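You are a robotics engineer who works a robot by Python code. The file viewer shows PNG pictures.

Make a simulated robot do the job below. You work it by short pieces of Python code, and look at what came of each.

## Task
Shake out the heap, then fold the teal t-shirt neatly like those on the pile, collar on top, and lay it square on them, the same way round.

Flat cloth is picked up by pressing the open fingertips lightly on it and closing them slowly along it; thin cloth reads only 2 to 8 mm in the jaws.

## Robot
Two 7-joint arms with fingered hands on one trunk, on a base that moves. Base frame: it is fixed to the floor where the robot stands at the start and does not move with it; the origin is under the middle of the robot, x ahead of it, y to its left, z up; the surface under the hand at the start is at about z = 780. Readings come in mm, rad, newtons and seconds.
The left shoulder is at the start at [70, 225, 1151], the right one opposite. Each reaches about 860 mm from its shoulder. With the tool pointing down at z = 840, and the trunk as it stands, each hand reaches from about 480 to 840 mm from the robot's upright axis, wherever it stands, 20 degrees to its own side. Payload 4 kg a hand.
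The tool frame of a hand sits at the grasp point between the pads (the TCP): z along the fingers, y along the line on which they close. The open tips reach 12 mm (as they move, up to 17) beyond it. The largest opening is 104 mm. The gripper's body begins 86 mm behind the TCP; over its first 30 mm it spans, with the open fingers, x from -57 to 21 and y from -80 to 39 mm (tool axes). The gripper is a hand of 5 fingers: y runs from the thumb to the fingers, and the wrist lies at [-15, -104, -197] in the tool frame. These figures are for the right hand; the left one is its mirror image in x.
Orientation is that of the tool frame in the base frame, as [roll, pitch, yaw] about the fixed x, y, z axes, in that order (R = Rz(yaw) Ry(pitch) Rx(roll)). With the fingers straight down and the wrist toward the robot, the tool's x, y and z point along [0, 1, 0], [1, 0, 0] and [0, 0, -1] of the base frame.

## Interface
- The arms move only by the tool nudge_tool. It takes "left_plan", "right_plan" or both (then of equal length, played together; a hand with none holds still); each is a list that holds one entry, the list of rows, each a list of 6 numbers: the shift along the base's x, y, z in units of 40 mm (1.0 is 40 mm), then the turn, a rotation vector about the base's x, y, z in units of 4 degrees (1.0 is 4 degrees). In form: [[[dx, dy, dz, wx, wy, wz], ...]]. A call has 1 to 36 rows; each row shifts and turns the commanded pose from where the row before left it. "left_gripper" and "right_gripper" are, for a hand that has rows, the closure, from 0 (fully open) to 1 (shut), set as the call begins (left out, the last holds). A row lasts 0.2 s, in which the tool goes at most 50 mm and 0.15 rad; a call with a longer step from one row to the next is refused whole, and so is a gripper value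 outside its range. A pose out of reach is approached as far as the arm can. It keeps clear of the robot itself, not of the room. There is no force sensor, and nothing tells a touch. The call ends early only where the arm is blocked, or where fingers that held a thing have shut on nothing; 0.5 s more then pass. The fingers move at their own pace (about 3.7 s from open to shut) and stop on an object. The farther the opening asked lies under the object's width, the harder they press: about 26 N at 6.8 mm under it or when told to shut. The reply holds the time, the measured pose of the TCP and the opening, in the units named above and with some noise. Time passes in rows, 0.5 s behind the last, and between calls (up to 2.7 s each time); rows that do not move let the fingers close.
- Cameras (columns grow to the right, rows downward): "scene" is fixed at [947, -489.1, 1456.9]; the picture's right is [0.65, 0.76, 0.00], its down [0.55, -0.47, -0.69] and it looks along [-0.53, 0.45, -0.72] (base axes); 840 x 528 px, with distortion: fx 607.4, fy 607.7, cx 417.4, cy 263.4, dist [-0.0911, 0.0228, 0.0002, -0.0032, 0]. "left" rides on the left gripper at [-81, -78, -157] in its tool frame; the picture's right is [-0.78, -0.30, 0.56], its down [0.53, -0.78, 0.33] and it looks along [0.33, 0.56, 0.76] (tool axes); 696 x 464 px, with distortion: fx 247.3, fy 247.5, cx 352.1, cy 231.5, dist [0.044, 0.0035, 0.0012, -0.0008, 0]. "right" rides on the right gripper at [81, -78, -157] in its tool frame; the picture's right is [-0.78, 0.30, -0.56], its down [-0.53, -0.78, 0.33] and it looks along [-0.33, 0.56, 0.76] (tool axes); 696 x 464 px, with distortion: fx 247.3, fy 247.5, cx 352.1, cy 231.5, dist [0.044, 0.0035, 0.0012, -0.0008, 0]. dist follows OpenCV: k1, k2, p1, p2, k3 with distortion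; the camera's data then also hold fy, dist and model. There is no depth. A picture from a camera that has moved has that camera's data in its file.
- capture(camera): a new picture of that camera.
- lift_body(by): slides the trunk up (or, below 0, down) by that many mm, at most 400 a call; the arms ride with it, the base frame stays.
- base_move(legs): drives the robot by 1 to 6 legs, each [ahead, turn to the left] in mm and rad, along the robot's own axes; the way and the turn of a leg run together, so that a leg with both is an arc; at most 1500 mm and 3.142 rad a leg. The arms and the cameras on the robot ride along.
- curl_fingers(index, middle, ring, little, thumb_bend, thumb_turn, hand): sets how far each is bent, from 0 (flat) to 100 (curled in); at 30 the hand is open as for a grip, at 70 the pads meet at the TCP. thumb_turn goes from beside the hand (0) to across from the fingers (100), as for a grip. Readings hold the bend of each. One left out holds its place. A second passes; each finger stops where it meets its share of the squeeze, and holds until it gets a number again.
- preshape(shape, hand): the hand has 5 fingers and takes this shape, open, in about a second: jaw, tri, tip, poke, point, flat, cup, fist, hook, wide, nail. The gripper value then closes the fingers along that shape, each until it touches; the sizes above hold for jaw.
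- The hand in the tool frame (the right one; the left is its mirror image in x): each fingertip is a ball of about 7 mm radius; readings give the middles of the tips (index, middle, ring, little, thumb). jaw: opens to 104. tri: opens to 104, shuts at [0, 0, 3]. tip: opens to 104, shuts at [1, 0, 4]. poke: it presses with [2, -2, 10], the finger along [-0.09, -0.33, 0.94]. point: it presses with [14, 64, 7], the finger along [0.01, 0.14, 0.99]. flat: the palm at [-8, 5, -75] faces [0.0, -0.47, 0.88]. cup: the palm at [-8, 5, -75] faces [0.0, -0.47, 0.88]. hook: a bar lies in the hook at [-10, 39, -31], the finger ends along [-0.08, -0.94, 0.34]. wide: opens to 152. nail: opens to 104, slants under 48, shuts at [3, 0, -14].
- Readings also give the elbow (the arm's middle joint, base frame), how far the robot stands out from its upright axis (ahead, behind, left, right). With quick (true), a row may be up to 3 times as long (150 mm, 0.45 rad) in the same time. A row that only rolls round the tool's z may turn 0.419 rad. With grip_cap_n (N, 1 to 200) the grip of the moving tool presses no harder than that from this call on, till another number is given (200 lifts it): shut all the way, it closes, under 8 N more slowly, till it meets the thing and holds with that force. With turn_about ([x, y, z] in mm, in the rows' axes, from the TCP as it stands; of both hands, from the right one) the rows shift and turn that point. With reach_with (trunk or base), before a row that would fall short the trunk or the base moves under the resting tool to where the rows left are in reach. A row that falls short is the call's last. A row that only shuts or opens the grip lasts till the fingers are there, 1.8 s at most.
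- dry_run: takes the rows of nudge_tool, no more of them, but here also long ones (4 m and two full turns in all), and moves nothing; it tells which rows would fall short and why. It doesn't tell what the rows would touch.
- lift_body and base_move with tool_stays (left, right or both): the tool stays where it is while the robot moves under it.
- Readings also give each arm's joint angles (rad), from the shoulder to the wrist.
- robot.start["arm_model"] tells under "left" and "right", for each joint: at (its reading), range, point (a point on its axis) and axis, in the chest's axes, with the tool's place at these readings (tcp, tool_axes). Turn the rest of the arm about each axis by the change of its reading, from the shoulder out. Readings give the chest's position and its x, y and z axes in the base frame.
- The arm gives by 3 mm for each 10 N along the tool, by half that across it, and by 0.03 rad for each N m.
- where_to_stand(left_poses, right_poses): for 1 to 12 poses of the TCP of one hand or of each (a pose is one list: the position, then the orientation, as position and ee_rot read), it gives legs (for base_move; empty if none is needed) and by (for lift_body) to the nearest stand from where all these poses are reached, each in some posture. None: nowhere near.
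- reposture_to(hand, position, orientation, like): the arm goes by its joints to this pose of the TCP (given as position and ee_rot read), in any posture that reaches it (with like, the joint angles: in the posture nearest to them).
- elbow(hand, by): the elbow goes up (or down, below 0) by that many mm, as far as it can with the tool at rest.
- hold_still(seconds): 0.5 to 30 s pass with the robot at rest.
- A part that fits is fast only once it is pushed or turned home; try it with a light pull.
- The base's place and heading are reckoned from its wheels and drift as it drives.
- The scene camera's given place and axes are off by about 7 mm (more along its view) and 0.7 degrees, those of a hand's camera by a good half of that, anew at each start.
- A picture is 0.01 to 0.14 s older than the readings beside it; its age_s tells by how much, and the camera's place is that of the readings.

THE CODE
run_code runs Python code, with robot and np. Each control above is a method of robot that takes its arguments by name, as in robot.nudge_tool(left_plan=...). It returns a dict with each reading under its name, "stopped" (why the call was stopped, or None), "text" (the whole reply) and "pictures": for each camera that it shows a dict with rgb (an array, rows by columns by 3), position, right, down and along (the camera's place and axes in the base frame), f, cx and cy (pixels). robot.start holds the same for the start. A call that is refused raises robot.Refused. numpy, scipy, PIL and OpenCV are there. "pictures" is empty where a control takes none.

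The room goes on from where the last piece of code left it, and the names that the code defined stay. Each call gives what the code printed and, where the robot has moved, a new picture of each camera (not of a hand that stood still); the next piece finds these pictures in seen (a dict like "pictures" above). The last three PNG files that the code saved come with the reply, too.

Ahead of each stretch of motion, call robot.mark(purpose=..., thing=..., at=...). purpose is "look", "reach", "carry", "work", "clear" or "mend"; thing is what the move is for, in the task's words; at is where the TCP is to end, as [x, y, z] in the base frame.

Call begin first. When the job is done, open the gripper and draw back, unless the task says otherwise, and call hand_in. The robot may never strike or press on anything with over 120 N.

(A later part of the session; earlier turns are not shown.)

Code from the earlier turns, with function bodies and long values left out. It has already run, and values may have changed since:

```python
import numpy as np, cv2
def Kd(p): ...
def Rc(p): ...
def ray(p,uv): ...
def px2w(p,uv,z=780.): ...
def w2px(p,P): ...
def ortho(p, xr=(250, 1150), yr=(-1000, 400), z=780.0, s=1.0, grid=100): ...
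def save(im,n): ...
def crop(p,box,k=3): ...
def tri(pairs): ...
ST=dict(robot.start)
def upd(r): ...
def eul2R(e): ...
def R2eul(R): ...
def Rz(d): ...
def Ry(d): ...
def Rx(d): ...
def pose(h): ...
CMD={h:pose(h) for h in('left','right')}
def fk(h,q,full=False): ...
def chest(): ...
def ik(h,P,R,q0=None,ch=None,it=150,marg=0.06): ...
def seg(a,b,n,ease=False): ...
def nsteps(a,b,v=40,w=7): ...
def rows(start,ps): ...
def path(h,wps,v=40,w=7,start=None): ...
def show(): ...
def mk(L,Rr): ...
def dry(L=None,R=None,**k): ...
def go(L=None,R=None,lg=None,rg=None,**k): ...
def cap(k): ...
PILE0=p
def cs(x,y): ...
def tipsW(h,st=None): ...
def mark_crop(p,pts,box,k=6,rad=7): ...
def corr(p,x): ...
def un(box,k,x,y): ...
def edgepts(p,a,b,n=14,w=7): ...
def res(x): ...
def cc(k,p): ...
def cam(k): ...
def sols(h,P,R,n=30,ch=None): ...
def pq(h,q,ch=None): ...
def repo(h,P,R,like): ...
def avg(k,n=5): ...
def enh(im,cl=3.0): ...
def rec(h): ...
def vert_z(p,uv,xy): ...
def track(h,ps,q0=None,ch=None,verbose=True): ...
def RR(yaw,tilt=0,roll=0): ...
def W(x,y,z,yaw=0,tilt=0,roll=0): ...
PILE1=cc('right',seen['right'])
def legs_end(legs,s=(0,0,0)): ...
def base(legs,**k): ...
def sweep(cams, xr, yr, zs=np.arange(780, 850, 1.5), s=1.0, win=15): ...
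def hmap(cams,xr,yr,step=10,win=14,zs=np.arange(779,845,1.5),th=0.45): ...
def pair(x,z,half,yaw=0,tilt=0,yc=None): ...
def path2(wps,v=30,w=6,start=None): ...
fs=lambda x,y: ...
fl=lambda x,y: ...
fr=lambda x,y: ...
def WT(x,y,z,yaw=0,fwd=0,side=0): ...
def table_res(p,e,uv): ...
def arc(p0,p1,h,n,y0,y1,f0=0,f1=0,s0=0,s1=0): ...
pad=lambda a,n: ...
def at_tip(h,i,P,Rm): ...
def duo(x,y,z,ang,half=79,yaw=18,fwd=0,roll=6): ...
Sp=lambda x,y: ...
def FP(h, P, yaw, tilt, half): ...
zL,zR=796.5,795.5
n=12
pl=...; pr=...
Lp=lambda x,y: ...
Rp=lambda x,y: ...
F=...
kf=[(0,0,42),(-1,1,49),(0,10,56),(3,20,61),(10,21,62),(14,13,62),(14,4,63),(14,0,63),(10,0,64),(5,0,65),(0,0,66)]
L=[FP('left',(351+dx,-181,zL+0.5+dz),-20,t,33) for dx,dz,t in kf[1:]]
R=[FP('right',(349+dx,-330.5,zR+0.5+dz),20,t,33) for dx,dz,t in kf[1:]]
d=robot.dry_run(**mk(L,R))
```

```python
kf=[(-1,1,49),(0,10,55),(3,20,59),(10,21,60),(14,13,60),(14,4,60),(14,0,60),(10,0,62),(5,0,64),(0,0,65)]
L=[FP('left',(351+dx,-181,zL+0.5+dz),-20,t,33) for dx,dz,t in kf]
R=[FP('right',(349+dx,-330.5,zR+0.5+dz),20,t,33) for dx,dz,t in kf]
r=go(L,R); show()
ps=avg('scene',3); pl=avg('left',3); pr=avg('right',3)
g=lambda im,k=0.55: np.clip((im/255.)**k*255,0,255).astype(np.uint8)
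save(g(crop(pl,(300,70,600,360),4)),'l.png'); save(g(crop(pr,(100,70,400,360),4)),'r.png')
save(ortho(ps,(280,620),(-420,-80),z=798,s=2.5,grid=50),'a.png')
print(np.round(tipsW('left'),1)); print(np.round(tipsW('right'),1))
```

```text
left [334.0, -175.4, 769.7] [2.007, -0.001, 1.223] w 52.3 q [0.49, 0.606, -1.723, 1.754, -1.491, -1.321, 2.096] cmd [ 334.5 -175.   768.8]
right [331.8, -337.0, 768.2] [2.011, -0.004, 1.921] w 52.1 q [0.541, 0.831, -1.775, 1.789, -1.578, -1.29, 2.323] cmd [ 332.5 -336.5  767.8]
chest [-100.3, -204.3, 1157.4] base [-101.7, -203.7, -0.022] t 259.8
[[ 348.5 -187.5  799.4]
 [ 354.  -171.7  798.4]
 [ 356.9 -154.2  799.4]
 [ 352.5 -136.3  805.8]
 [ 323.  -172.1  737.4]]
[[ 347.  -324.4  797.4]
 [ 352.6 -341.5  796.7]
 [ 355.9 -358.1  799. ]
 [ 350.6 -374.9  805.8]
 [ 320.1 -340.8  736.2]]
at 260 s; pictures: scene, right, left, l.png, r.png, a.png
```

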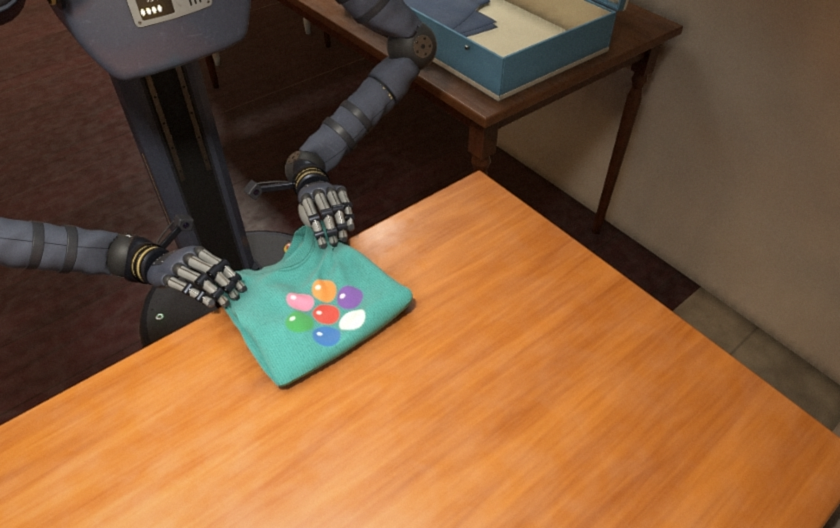

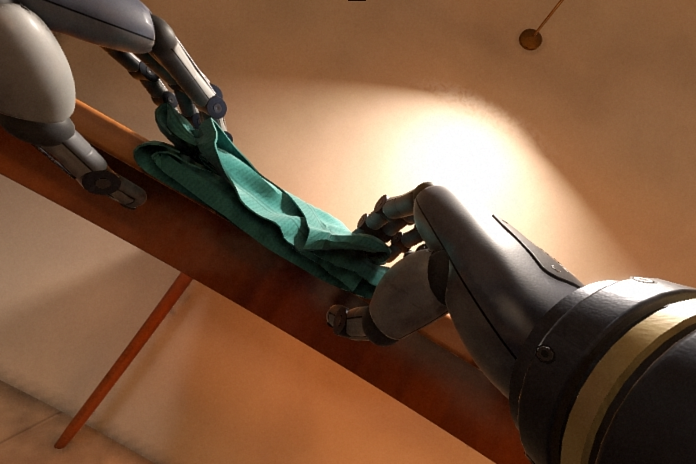

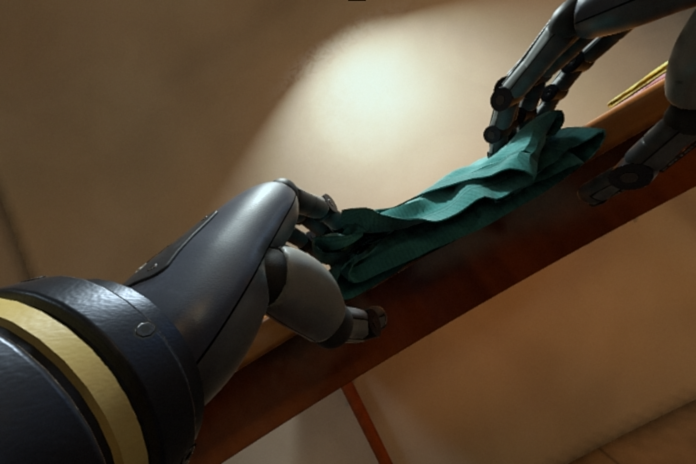

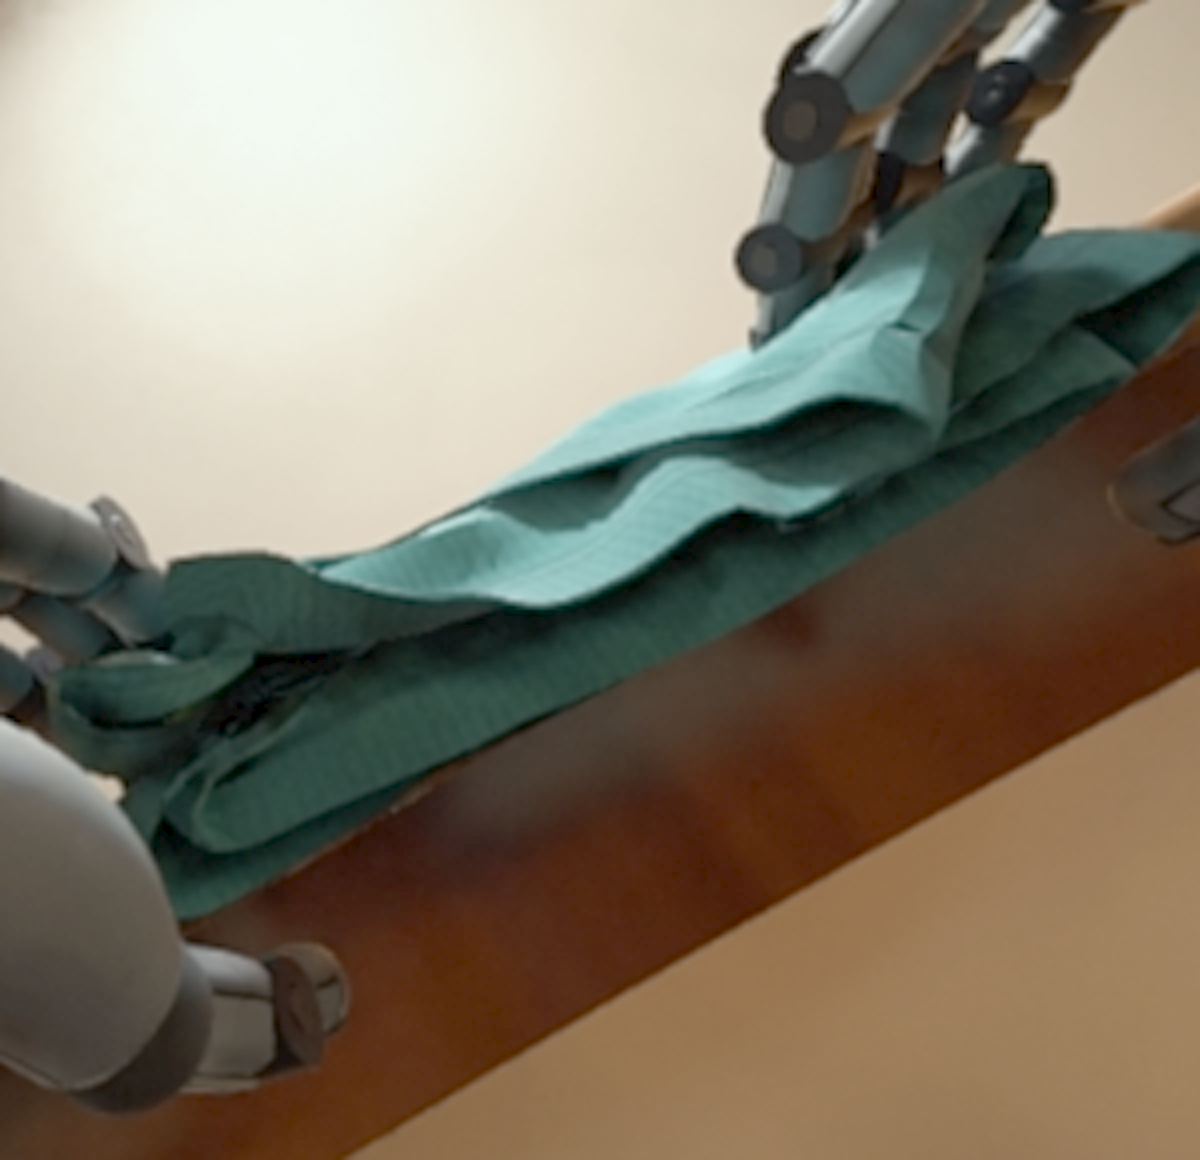

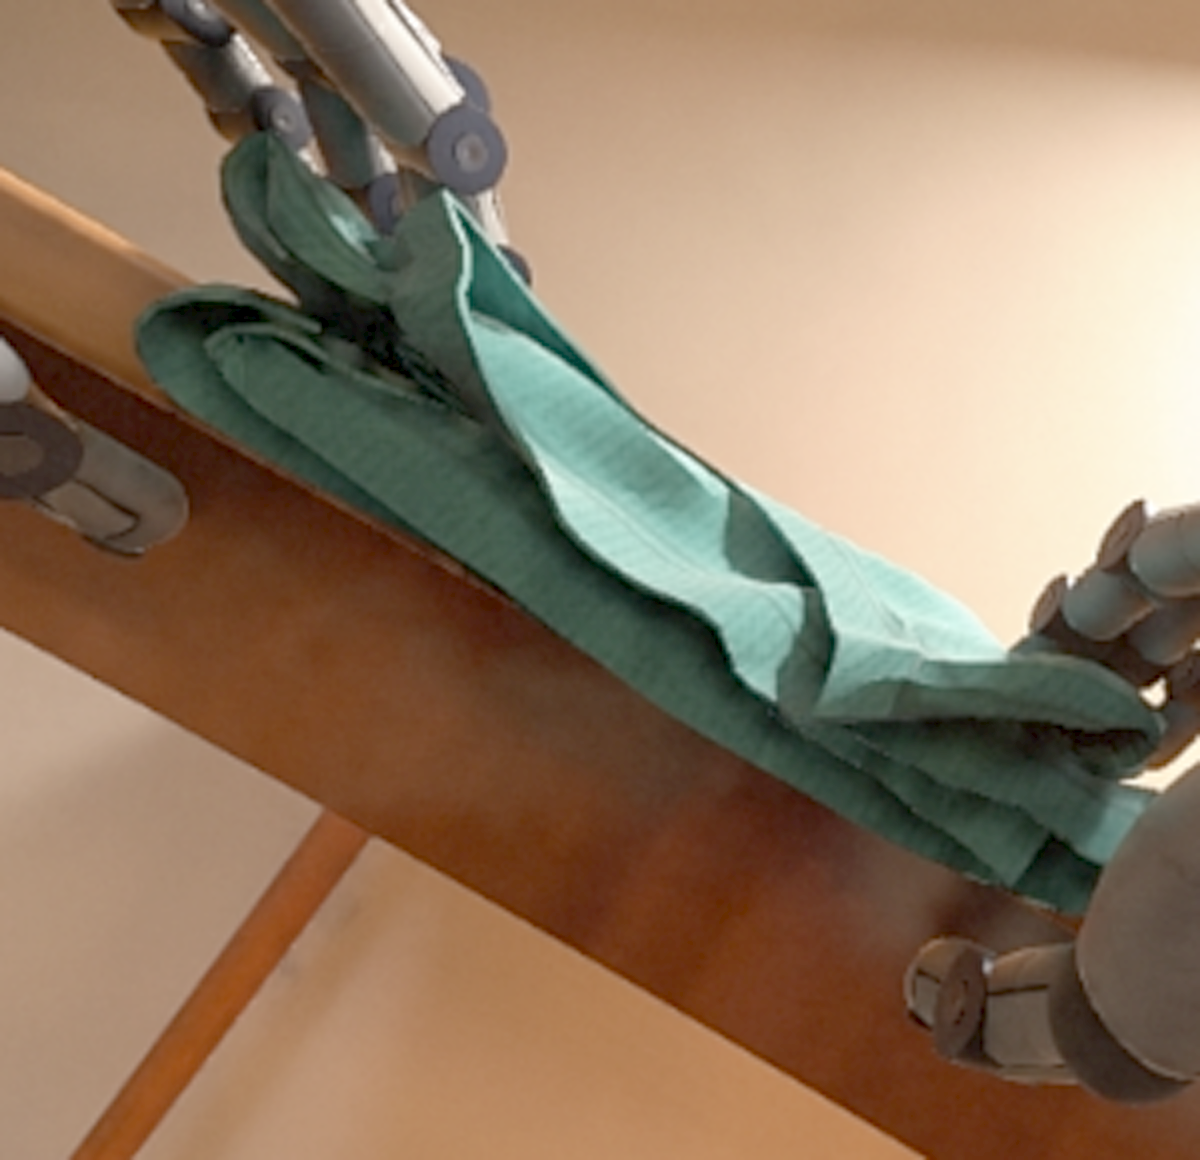

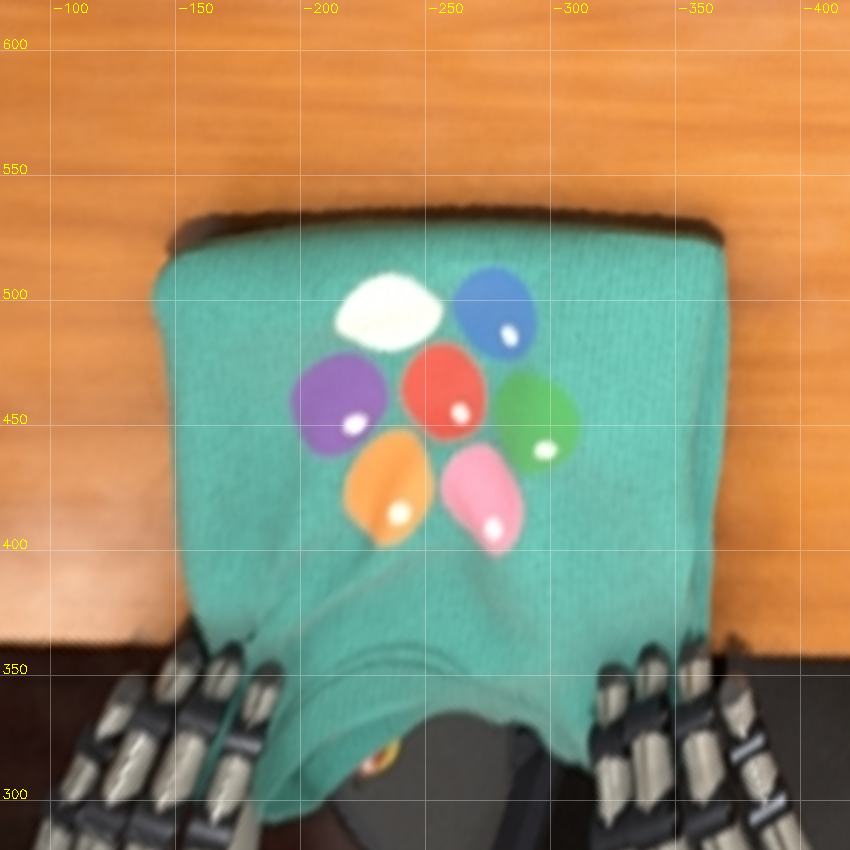

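```python
from scipy.interpolate import interp1d
def curve(pts,f,n=400):
    P=np.array([f(*p) for p in pts]);s=np.r_[0,np.cumsum(np.linalg.norm(np.diff(P,axis=0),axis=1))]
    return interp1d(s,P,axis=0)(np.linspace(0,s[-1],n))
for k,(a,b) in {'cornerL':((160,835),(137,340)),'flapL':((165,815),(207,345)),'flapR':((1135,372),(1012,885)),'flapR2':((1080,320),(1050,835)),'shR':((1052,190),(1160,740))}.items():
    X,e=tri([(pl,Lp(*a)),(pr,Rp(*b))]); print(k,np.round(X),e)
# lowest layer outline in both pictures, intersected with planes x=const
cl=[(185,915),(260,885),(330,845),(430,775),(600,690),(800,590),(1000,470),(1135,372),(1195,310)]
cr_=[(175,405),(260,460),(400,530),(500,595),(650,705),(850,820),(1000,885),(1080,915)]
for x in (310,320,330,340):
    out=[]
    for p,c,f in ((pl,cl,Lp),(pr,cr_,Rp)):
        rr=ray(p,curve(c,f,60)); o=np.array(p['position']); t=(x-o[0])/rr[:,0]; X=o+rr*t[:,None]
        out.append(np.round(np.interp([175,200,260,320,340],-X[:,1],X[:,2])))
    print(x,out)
print(pl['position'],pr['position'])
```

```text
cornerL [ 312. -166.  769.] [array([3.6, 5.6]), array([ 3.7, -5.4])]
flapL [ 322. -167.  774.] [array([2.4, 3.8]), array([ 2.5, -3.6])]
flapR [ 318. -342.  759.] [array([-0.5, -0.6]), array([-0.3,  0.6])]
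flapR2 [ 322. -344.  770.] [array([-0.2, -0.2]), array([-0.1,  0.2])]
shR [ 320. -353.  794.] [array([-1.6, -2.9]), array([-1.6,  2.6])]
310 [array([759., 759., 756., 757., 760.]), array([759., 758., 756., 756., 759.])]
320 [array([758., 759., 756., 756., 758.]), array([758., 758., 755., 756., 758.])]
330 [array([758., 758., 756., 755., 757.]), array([758., 758., 755., 755., 758.])]
340 [array([757., 758., 755., 754., 755.]), array([757., 758., 754., 755., 757.])]
[ 146.02830334 -187.55438873  766.71737063] [ 135.84370142 -320.79995978  764.58555083]
at 260 s; pictures: none, as the robot has not moved
```

```python
robot.mark(purpose='reach',thing='folded teal t-shirt: pinch all layers at both near corners',at=[340,-332,795])
L=[FP('left',(350.5,-181,zL+1),-20,t,33) for t in (70,75)]
R=[FP('right',(348.5,-330.5,zR+1),20,t,33) for t in (70,75)]
L2=[];R2=[]
for i in range(1,12):
    s=min(1,i/8); h=33-(33-9.5)*s; t=75-5*s
    L2.append(FP('left',(350.5-4*s,-180.5,zL+1+7*s),-20,t,h)); R2.append(FP('right',(348.5-5*s,-331,zR+1+7.5*s),20,t,h))
    print(np.round(L2[-1][0]+L2[-1][1]@[0,-h,3]),np.round(R2[-1][0]+R2[-1][1]@[0,-h,3]))
d=robot.dry_run(**mk(L+L2,R+R2)); print(d['text'][:30])
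if d['text'].startswith('every'):
    r=go(L,R)
    r=go(L2,R2,lg=1.0,rg=1.0); show(); rec('left'); rec('right')
    ps=avg('scene',3); pl=avg('left',3); pr=avg('right',3)
    save(g(crop(pl,(300,70,600,360),4)),'l.png'); save(g(crop(pr,(100,70,400,360),4)),'r.png')
    save(ortho(ps,(280,620),(-420,-80),z=798,s=2.5,grid=50),'a.png')
```

```text
[ 334. -175.  741.] [ 332. -337.  740.]
[ 334. -175.  747.] [ 332. -337.  747.]
[ 335. -175.  754.] [ 333. -336.  753.]
[ 336. -176.  761.] [ 333. -336.  760.]
[ 336. -176.  767.] [ 334. -335.  767.]
[ 337. -177.  774.] [ 335. -335.  773.]
[ 338. -177.  780.] [ 335. -334.  780.]
[ 340. -178.  787.] [ 337. -334.  786.]
[ 340. -178.  787.] [ 337. -334.  786.]
[ 340. -178.  787.] [ 337. -334.  786.]
[ 340. -178.  787.] [ 337. -334.  786.]
every row is in reach
left fin
left [336.9, -178.7, 797.8] [1.922, -0.001, 1.218] w 0.0 q [0.511, 0.606, -1.723, 1.775, -1.543, -1.354, 2.096] cmd [ 339.9 -178.1  796.9]
right [334.3, -334.0, 796.8] [1.916, -0.002, 1.923] w 0.0 q [0.56, 0.833, -1.773, 1.81, -1.63, -1.339, 2.321] cmd [ 336.9 -333.4  796.4]
chest [-101.3, -204.4, 1157.7] base [-101.7, -203.7, -0.022] t 264.1
left 0.0 [[-6.4, 7.6, 5.3], [11.5, 5.2, 6.3], [27.1, -0.6, 1.2], [43.2, 2.4, -11.5], [0.1, -13.4, 5.2]] [68.0, 69.0, 72.0, 72.0, 70.0, 100.0]
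right 0.0 [[6.5, 5.6, 4.1], [-4.7, 5.3, 5.8], [-27.6, 0.1, 0.2], [-42.8, 1.7, -11.5], [2.5, -13.5, 5.3]] [68.0, 69.0, 72.0, 72.0, 70.0, 100.0]
at 265 s; pictures: scene, right, left, l.png, r.png, a.png
```

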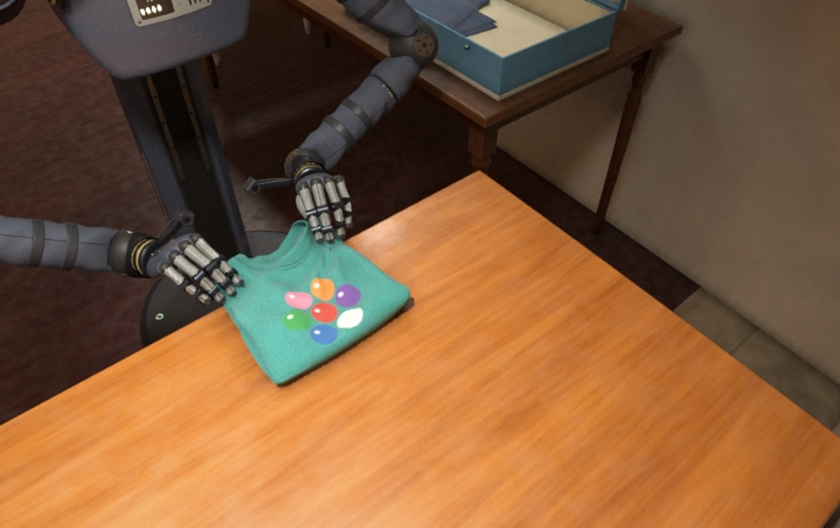

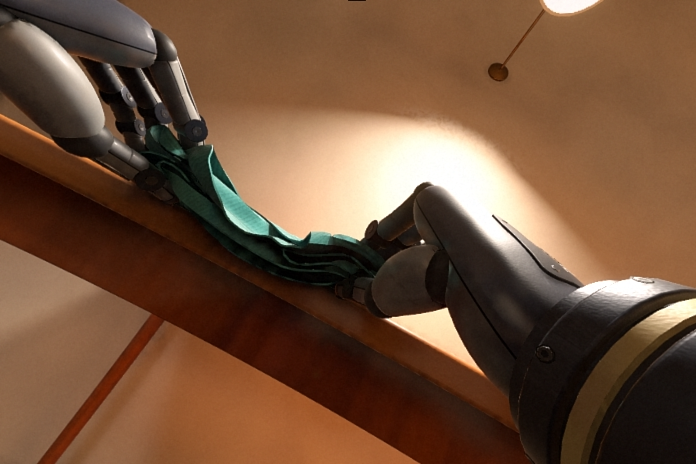

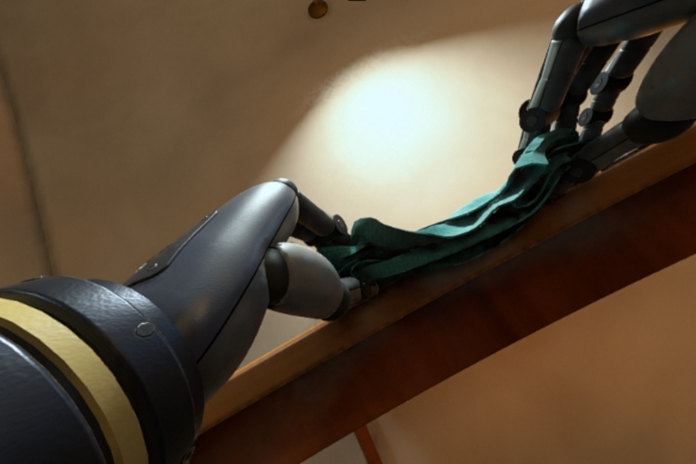

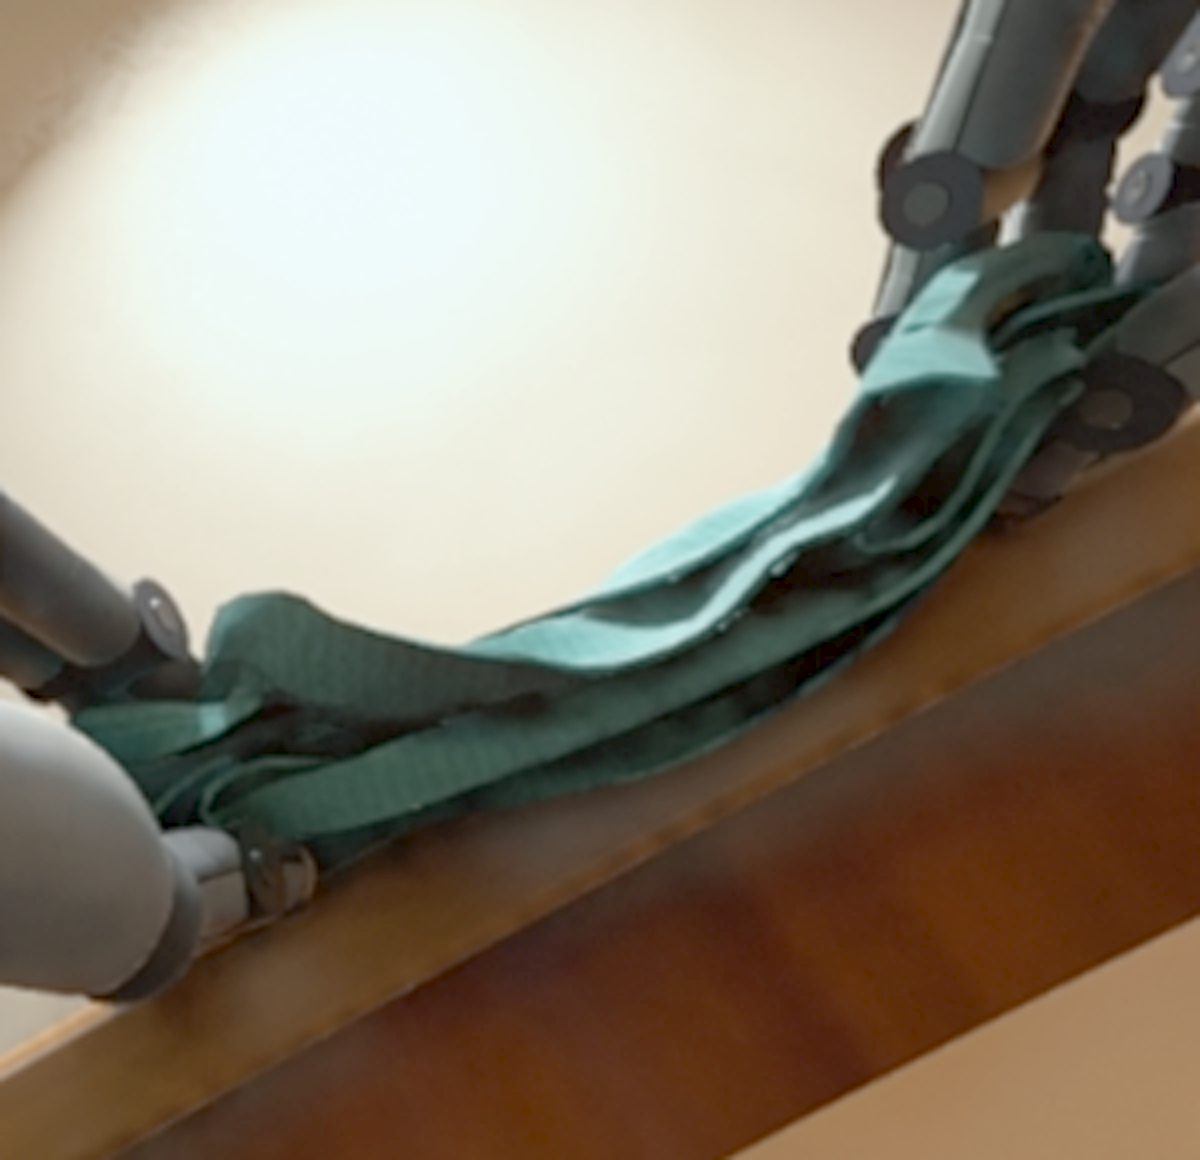

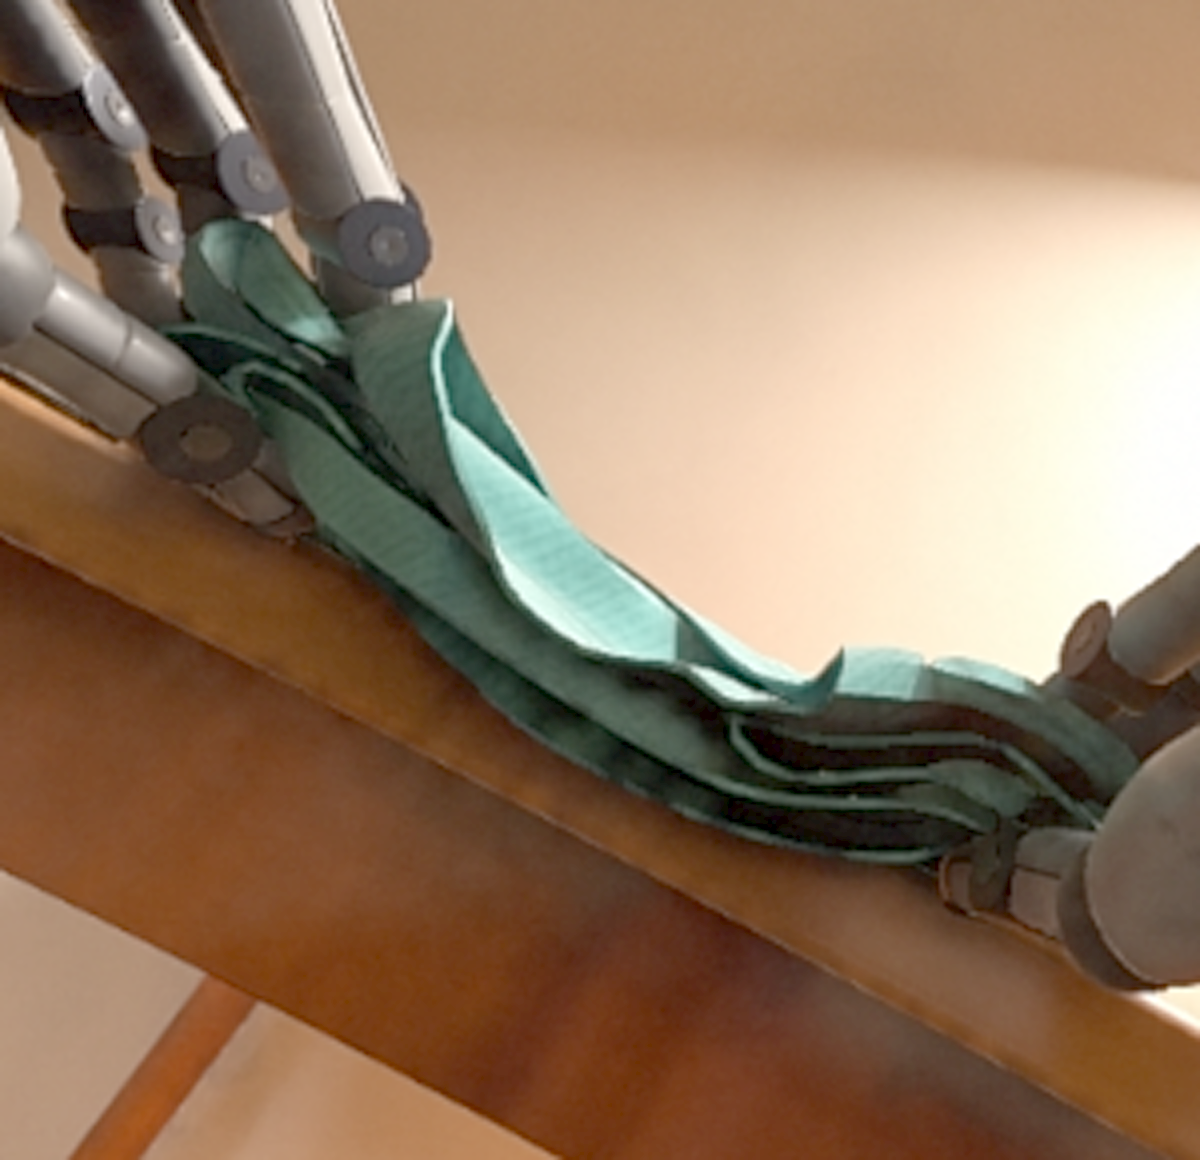

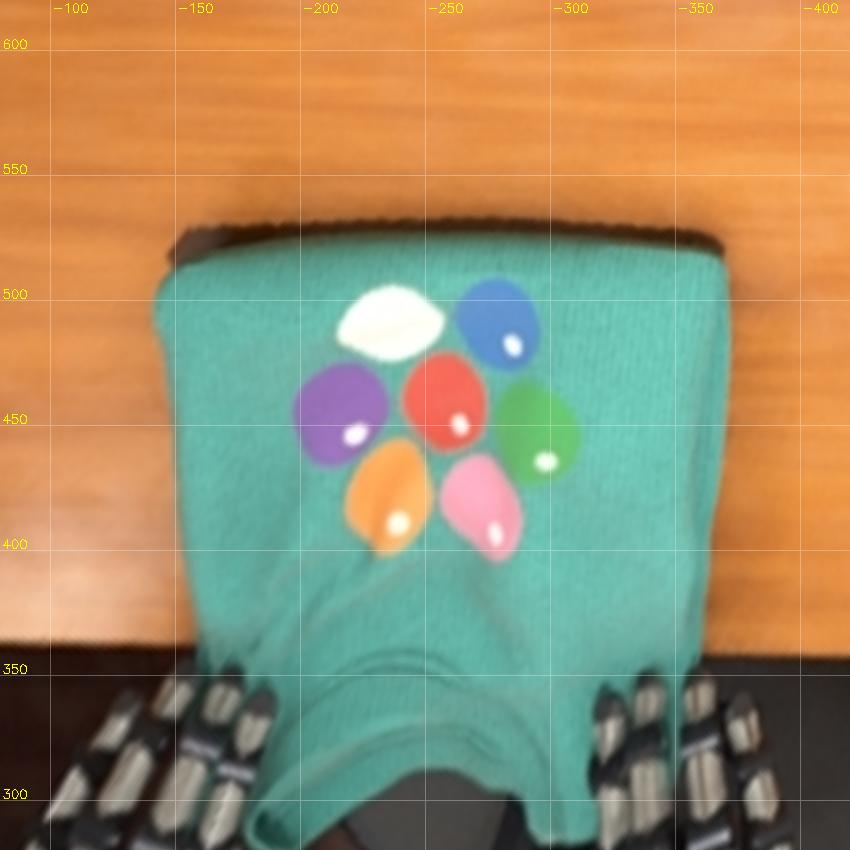

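```python
RL0=CMD['left'][1].copy(); RR0=CMD['right'][1].copy()
def hold(x,y,z,pitch,ang=0,half=77.7):
    Z=Rz(ang); d=Z@np.array([1.3,half,0.]); c=np.array([x,y,z],float)
    return (c+d,Z@Ry(pitch)@RL0),(c-d,Z@Ry(pitch)@RR0)
wp=[hold(335,-255.7,805,1)]
for th in (8,15,23,31,39,47,55,62,68):
    t=np.radians(th); wp.append(hold(523-189*np.cos(t),-255.7,797+189*np.sin(t),min(42,th*0.7)))
for x,z in ((466,995),(474,1018),(478,1040),(480,1060),(480,1075)): wp.append(hold(x,-255.7,z,42))
L=[w[0] for w in wp];R=[w[1] for w in wp]
d=robot.dry_run(**mk(L,R)); print(d['text'][:30]); print(np.round(L[-1][1],2))
if d['text'].startswith('every'):
    robot.mark(purpose='carry',thing='folded teal t-shirt: lift it off the table',at=[479,-333,1075])
    r=go(L,R); show(); rec('left'); rec('right')
    ps=avg('scene',3); pl=avg('left',3); pr=avg('right',3)
    save(crop(ps,(150,0,550,400),3),'s.png')
```

```text
every row is in reach
left fin
[[ 0.25  0.87  0.43]
 [ 0.94 -0.12 -0.32]
 [-0.23  0.48 -0.85]]
left [480.5, -178.8, 1075.4] [2.624, 0.233, 1.307] w 0.0 q [1.319, 0.656, -1.157, 2.101, 0.517, -1.258, 1.307] cmd [ 481.3 -178.  1075. ]
right [478.7, -333.5, 1075.0] [2.618, -0.233, 1.836] w 0.0 q [1.593, 0.967, -1.477, 2.131, 0.665, -0.902, 1.358] cmd [ 478.7 -333.4 1075. ]
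chest [-100.2, -204.2, 1151.3] base [-101.7, -203.7, -0.022] t 268.0
left 0.0 [[-7.0, 7.9, 5.4], [11.5, 5.2, 6.3], [27.1, -0.6, 1.2], [43.2, 2.4, -11.5], [-0.1, -12.8, 4.9]] [67.0, 69.0, 72.0, 72.0, 70.0, 100.0]
right 0.0 [[5.2, 5.0, 4.9], [-10.1, 4.2, 6.1], [-27.6, 0.1, 0.2], [-42.8, 1.7, -11.5], [0.7, -13.5, 4.9]] [67.0, 70.0, 72.0, 72.0, 70.0, 100.0]
at 269 s; pictures: scene, right, left, s.png
```

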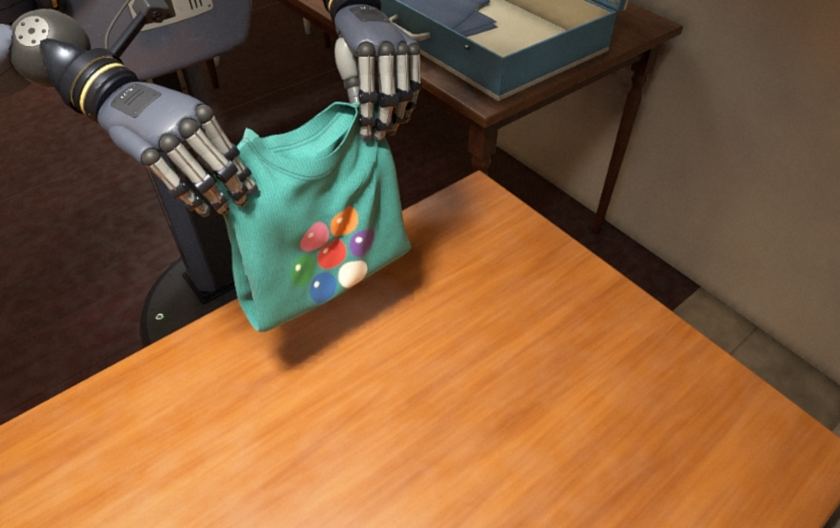

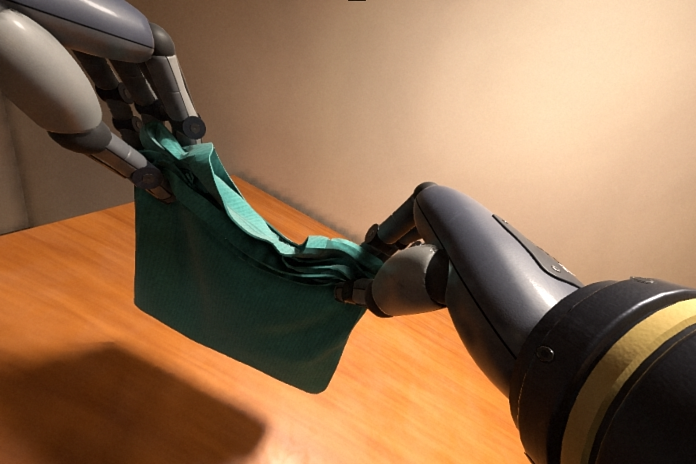

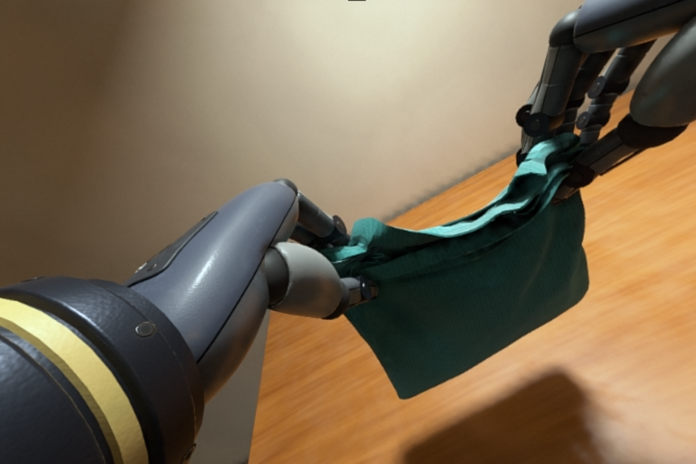

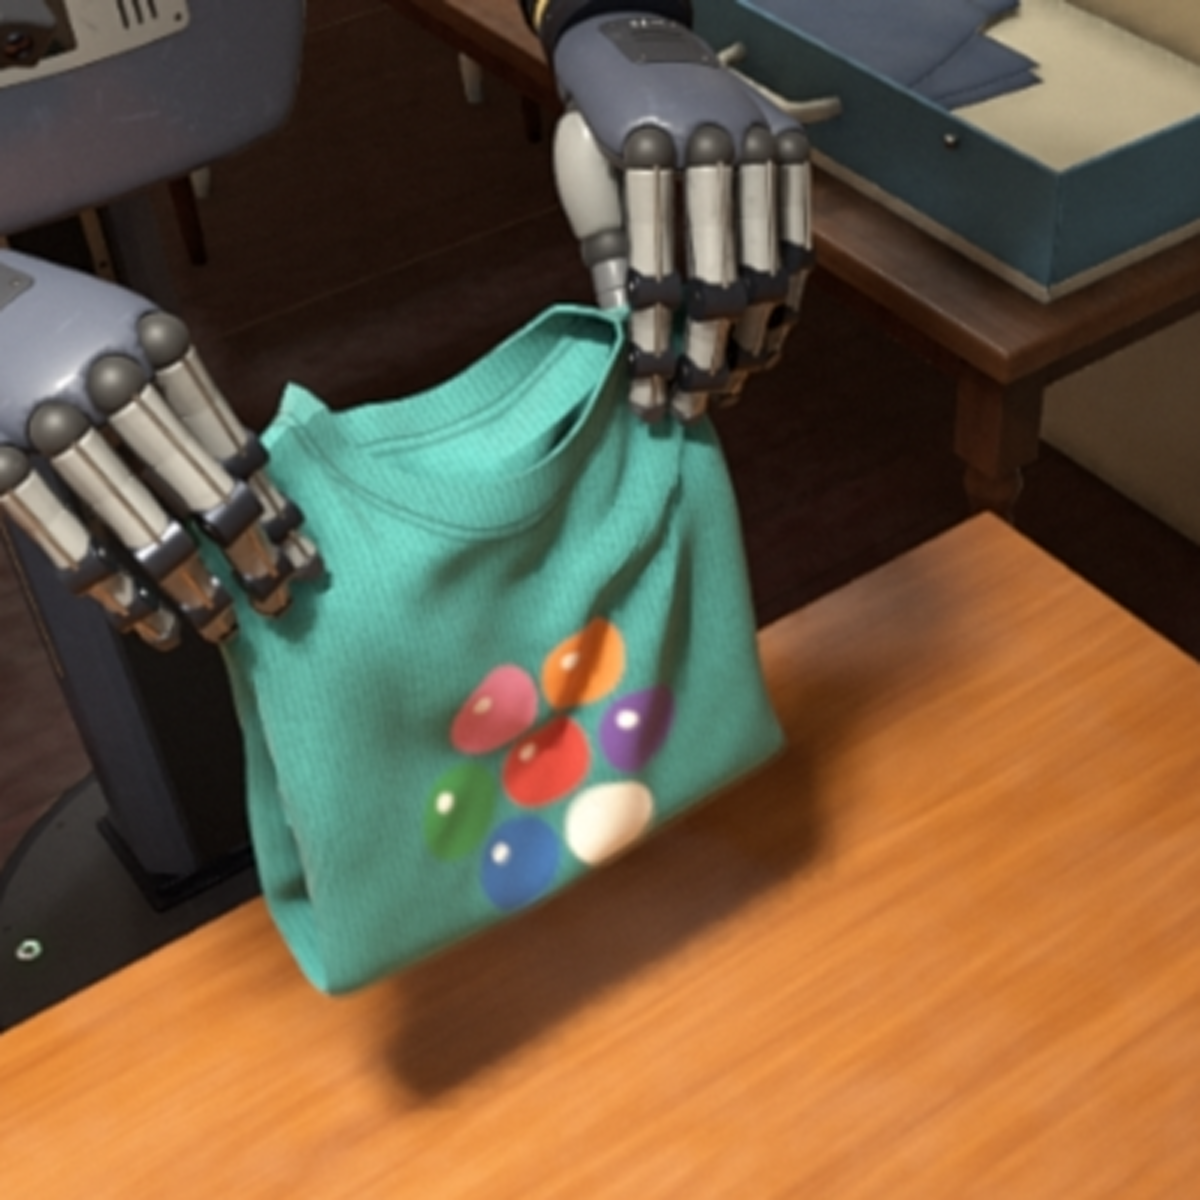

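```python
print({k:v for k,v in ST.items() if 'stand' in k or 'elbow' in k})
pics=[k for k,v in globals().items() if isinstance(v,dict) and 'rgb' in v]; 
for k in pics:
    v=globals()[k]; print(k,np.round(v['position']),np.round(v['along'],2))
save(g(ortho(ps,(-1500,500),(-1700,600),z=0,s=0.4,grid=200),0.5),'a.png')
```

```text
{'left_elbow': [246.0, 199.0, 1091.0], 'right_elbow': [161.0, -696.0, 1158.0], 'stands out': [610.0, 270.0, 490.0, 550.0]}
p [ 136. -321.  765.] [0.98 0.01 0.17]
ps [ 943. -492. 1460.] [-0.52  0.43 -0.73]
PILE0 [ 523. -356. 1256.] [ 0.15 -0.63 -0.76]
S [ 947. -489. 1457.] [-0.53  0.45 -0.72]
Rr [ 330. -344. 1240.] [ 0.56 -0.33 -0.76]
S1 [ 947. -489. 1457.] [-0.53  0.45 -0.72]
Sc [ 943. -492. 1460.] [-0.52  0.43 -0.73]
Rc0 [ 329. -344. 1242.] [ 0.55 -0.33 -0.76]
pp [ 522. -355. 1258.] [ 0.15 -0.63 -0.76]
H1 [ 398.  -97. 1059.] [ 0.47 -0.44 -0.76]
PILE1 [ 496. -315. 1277.] [ 0.2  -0.92 -0.35]
PILE2 [ 412.  140. 1209.] [ 0.69 -0.41 -0.59]
l [ 774. -168. 1024.] [ 0.64  0.04 -0.77]
S2 [ 943. -492. 1460.] [-0.52  0.43 -0.73]
R2_ [ 558. -338. 1149.] [ 0.55 -0.33 -0.76]
S3 [ 943. -492. 1460.] [-0.52  0.43 -0.73]
PILE3 [ 637. -551. 1149.] [ 0.55 -0.34 -0.76]
s2 [ 943. -492. 1460.] [-0.52  0.43 -0.73]
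s1 [1160. -494. 1460.] [-0.52  0.43 -0.73]
SA [ 943. -492. 1460.] [-0.52  0.43 -0.73]
LA [ 624.   21. 1115.] [ 0.65 -0.04 -0.76]
RA [ 626. -469. 1119.] [ 0.65  0.05 -0.76]
SB [ 943. -492. 1460.] [-0.52  0.43 -0.73]
LB [678.  62. 951.] [ 0.57 -0.41 -0.72]
RB [ 618. -448. 1054.] [ 0.63  0.26 -0.73]
PP0 [ 522. -355. 1258.] [ 0.15 -0.63 -0.76]
l2 [ 398. -341.  994.] [ 0.37 -0.53 -0.76]
SH [ 943. -492. 1460.] [-0.52  0.43 -0.73]
pl [ 330. -191. 1187.] [ 0.89  0.   -0.45]
pr [ 320. -317. 1189.] [ 0.89 -0.   -0.45]
ps0 [ 943. -492. 1460.] [-0.52  0.43 -0.73]
pl0 [ 334. -213.  955.] [ 0.65  0.11 -0.75]
pr0 [ 345. -321.  958.] [ 0.66  0.03 -0.75]
at 269 s; pictures: a.png
```

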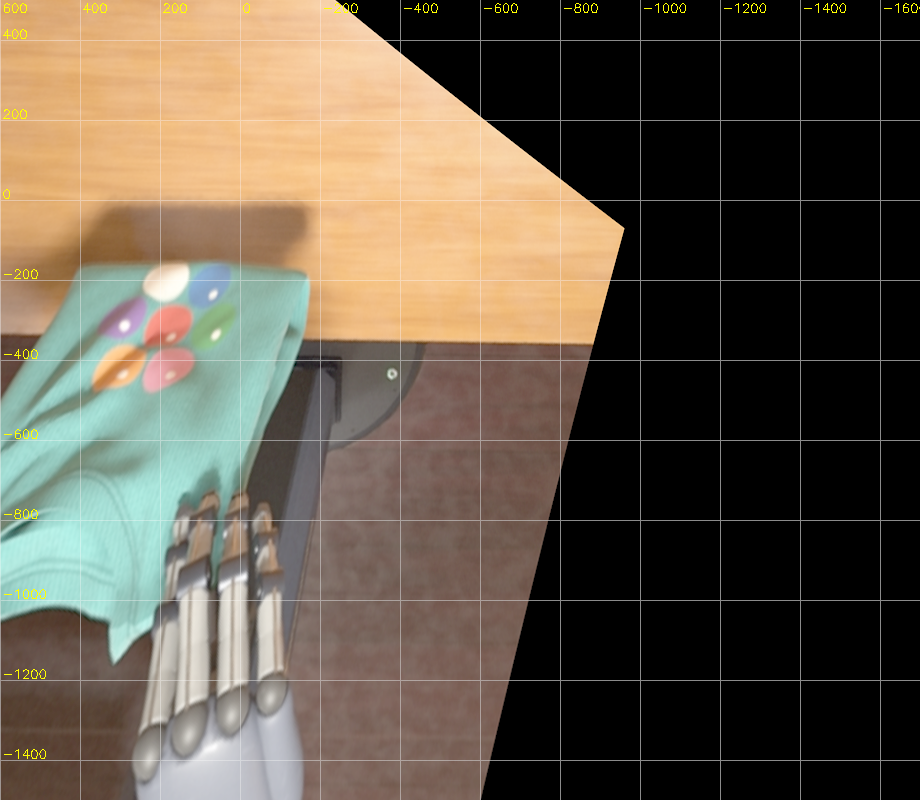

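```python
save(g(PILE1['rgb'],0.6),'a.png'); save(g(PILE0['rgb'],0.6),'b.png')
save(np.hstack([g(ortho(p,(-1300,700),(-2400,-200),z=0,s=0.27,grid=200),0.5) for p in (PILE1,PILE0)]),'c.png')
```

```text
at 269 s; pictures: a.png, b.png, c.png
```

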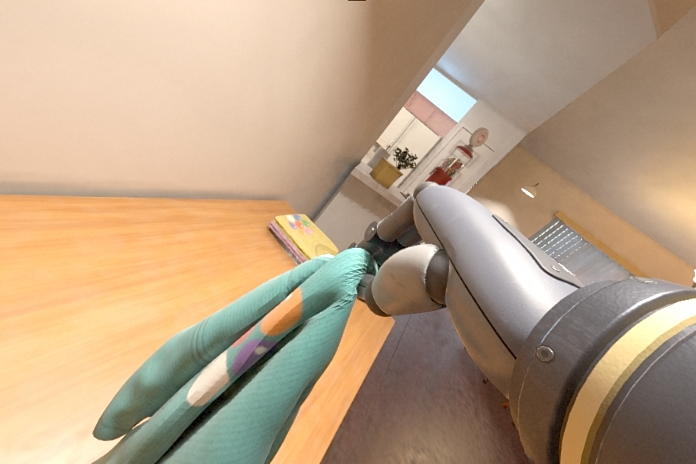

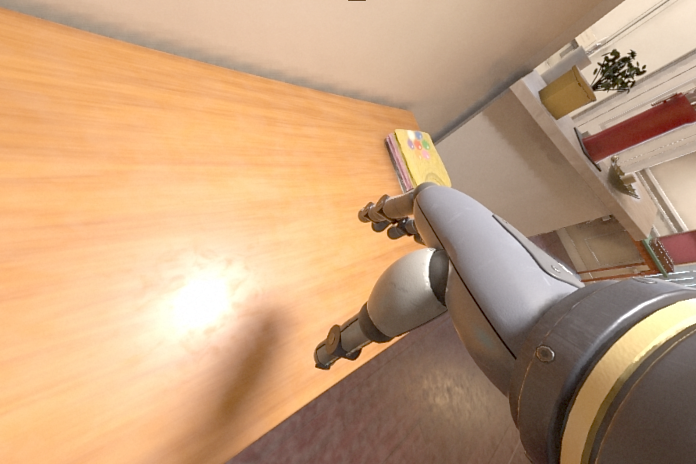

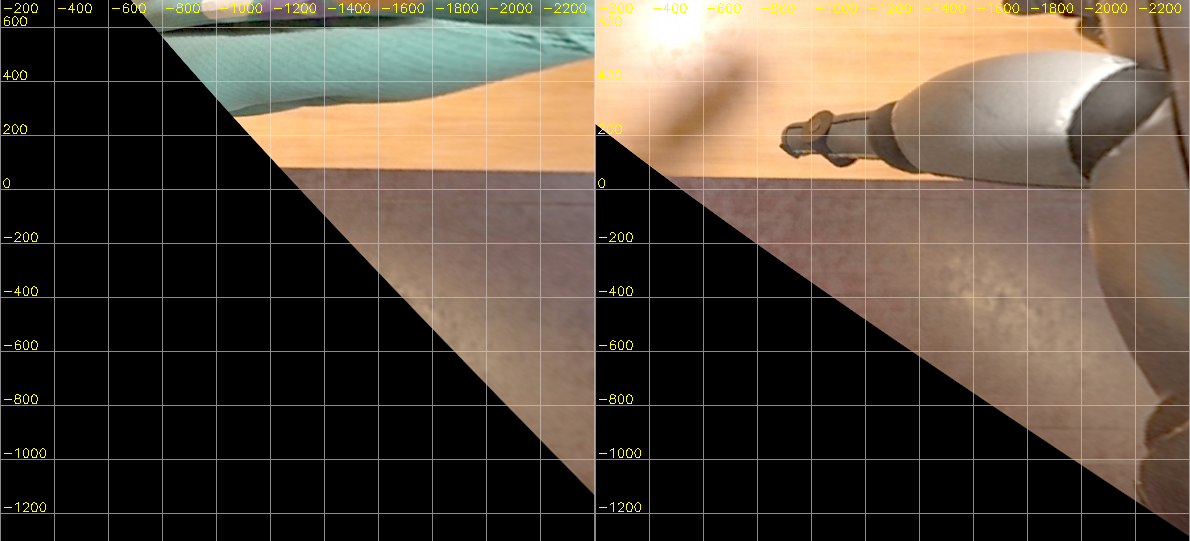

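```python
s0=tuple(ST[[k for k in ST if k.startswith('base')][0]]); print(s0,[k for k in ST if 'base' in k])
legs=[[110,-1.45],[722,0],[110,1.456]]
print(legs_end(legs,s0))
robot.mark(purpose='carry',thing='folded teal t-shirt: to the pile',at=[645,-1188,1075])
r=base(legs[:1]); print(r['stopped']); show(); rec('left'); rec('right')
```

```text
Traceback (most recent call last):
  File "code110", line 1, in <module>
    s0=tuple(ST[[k for k in ST if k.startswith('base')][0]]); print(s0,[k for k in ST if 'base' in k])
                ~~~~~~~~~~~~~~~~~~~~~~~~~~~~~~~~~~~~~~~^^^
IndexError: list index out of range
at 269 s; pictures: none, as the robot has not moved
```

```python
print(list(ST.keys()))
s0=(-101.7,-203.7,-0.022)
legs=[[110,-1.45],[722,0],[110,1.456]]
print(legs_end(legs,s0))
```

```text
['stopped', 'text', 'time_s', 'left_position', 'left_ee_rot', 'left_grip_width', 'left_shape', 'left_bend', 'left_fingertips', 'left_joint angles', 'left_elbow', 'right_position', 'right_ee_rot', 'right_grip_width', 'right_shape', 'right_bend', 'right_fingertips', 'right_joint angles', 'right_elbow', 'trunk travel left (down, up)', 'robot x, y, heading', 'stands out', 'chest position', 'chest axes', 'pictures', 'arm_model', "right joints allow a turn about the tool's z of", "left joints allow a turn about the tool's z of"]
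[  117.312 -1058.629    -0.016]
at 269 s; pictures: none, as the robot has not moved
```

```python
legs=[[110,-1.52],[735,0],[110,1.526]]
print(legs_end(legs,s0))
robot.mark(purpose='carry',thing='folded teal t-shirt: to the pile',at=[645,-1188,1075])
r=base(legs[:1]); print(r['stopped']); show(); rec('left'); rec('right')
```

```text
[   61.111 -1078.663    -0.016]
None
left [-10.1, -856.9, 1075.5] [2.622, 0.233, -0.268] w 0.0 q [1.318, 0.656, -1.155, 2.103, 0.515, -1.26, 1.307] cmd [ -10.1 -856.9 1075.5]
right [-165.4, -854.1, 1074.7] [2.618, -0.233, 0.26] w 0.0 q [1.592, 0.969, -1.475, 2.133, 0.663, -0.902, 1.358] cmd [-165.4 -854.1 1074.7]
chest [-32.9, -276.0, 1151.3] base [-33.6, -279.6, -1.6] t 273.1
left 0.0 [[-7.0, 7.9, 5.4], [11.1, 4.1, 5.6], [27.1, -0.6, 1.2], [43.2, 2.4, -11.5], [-3.2, -12.2, 5.0]] [67.0, 70.0, 72.0, 72.0, 70.0, 100.0]
right 0.0 [[5.2, 5.0, 4.9], [-10.1, 6.7, 5.5], [-27.6, 0.1, 0.2], [-42.8, 1.7, -11.5], [-2.9, -13.1, 4.9]] [67.0, 69.0, 72.0, 72.0, 70.0, 100.0]
at 273 s; pictures: scene, right, left
```

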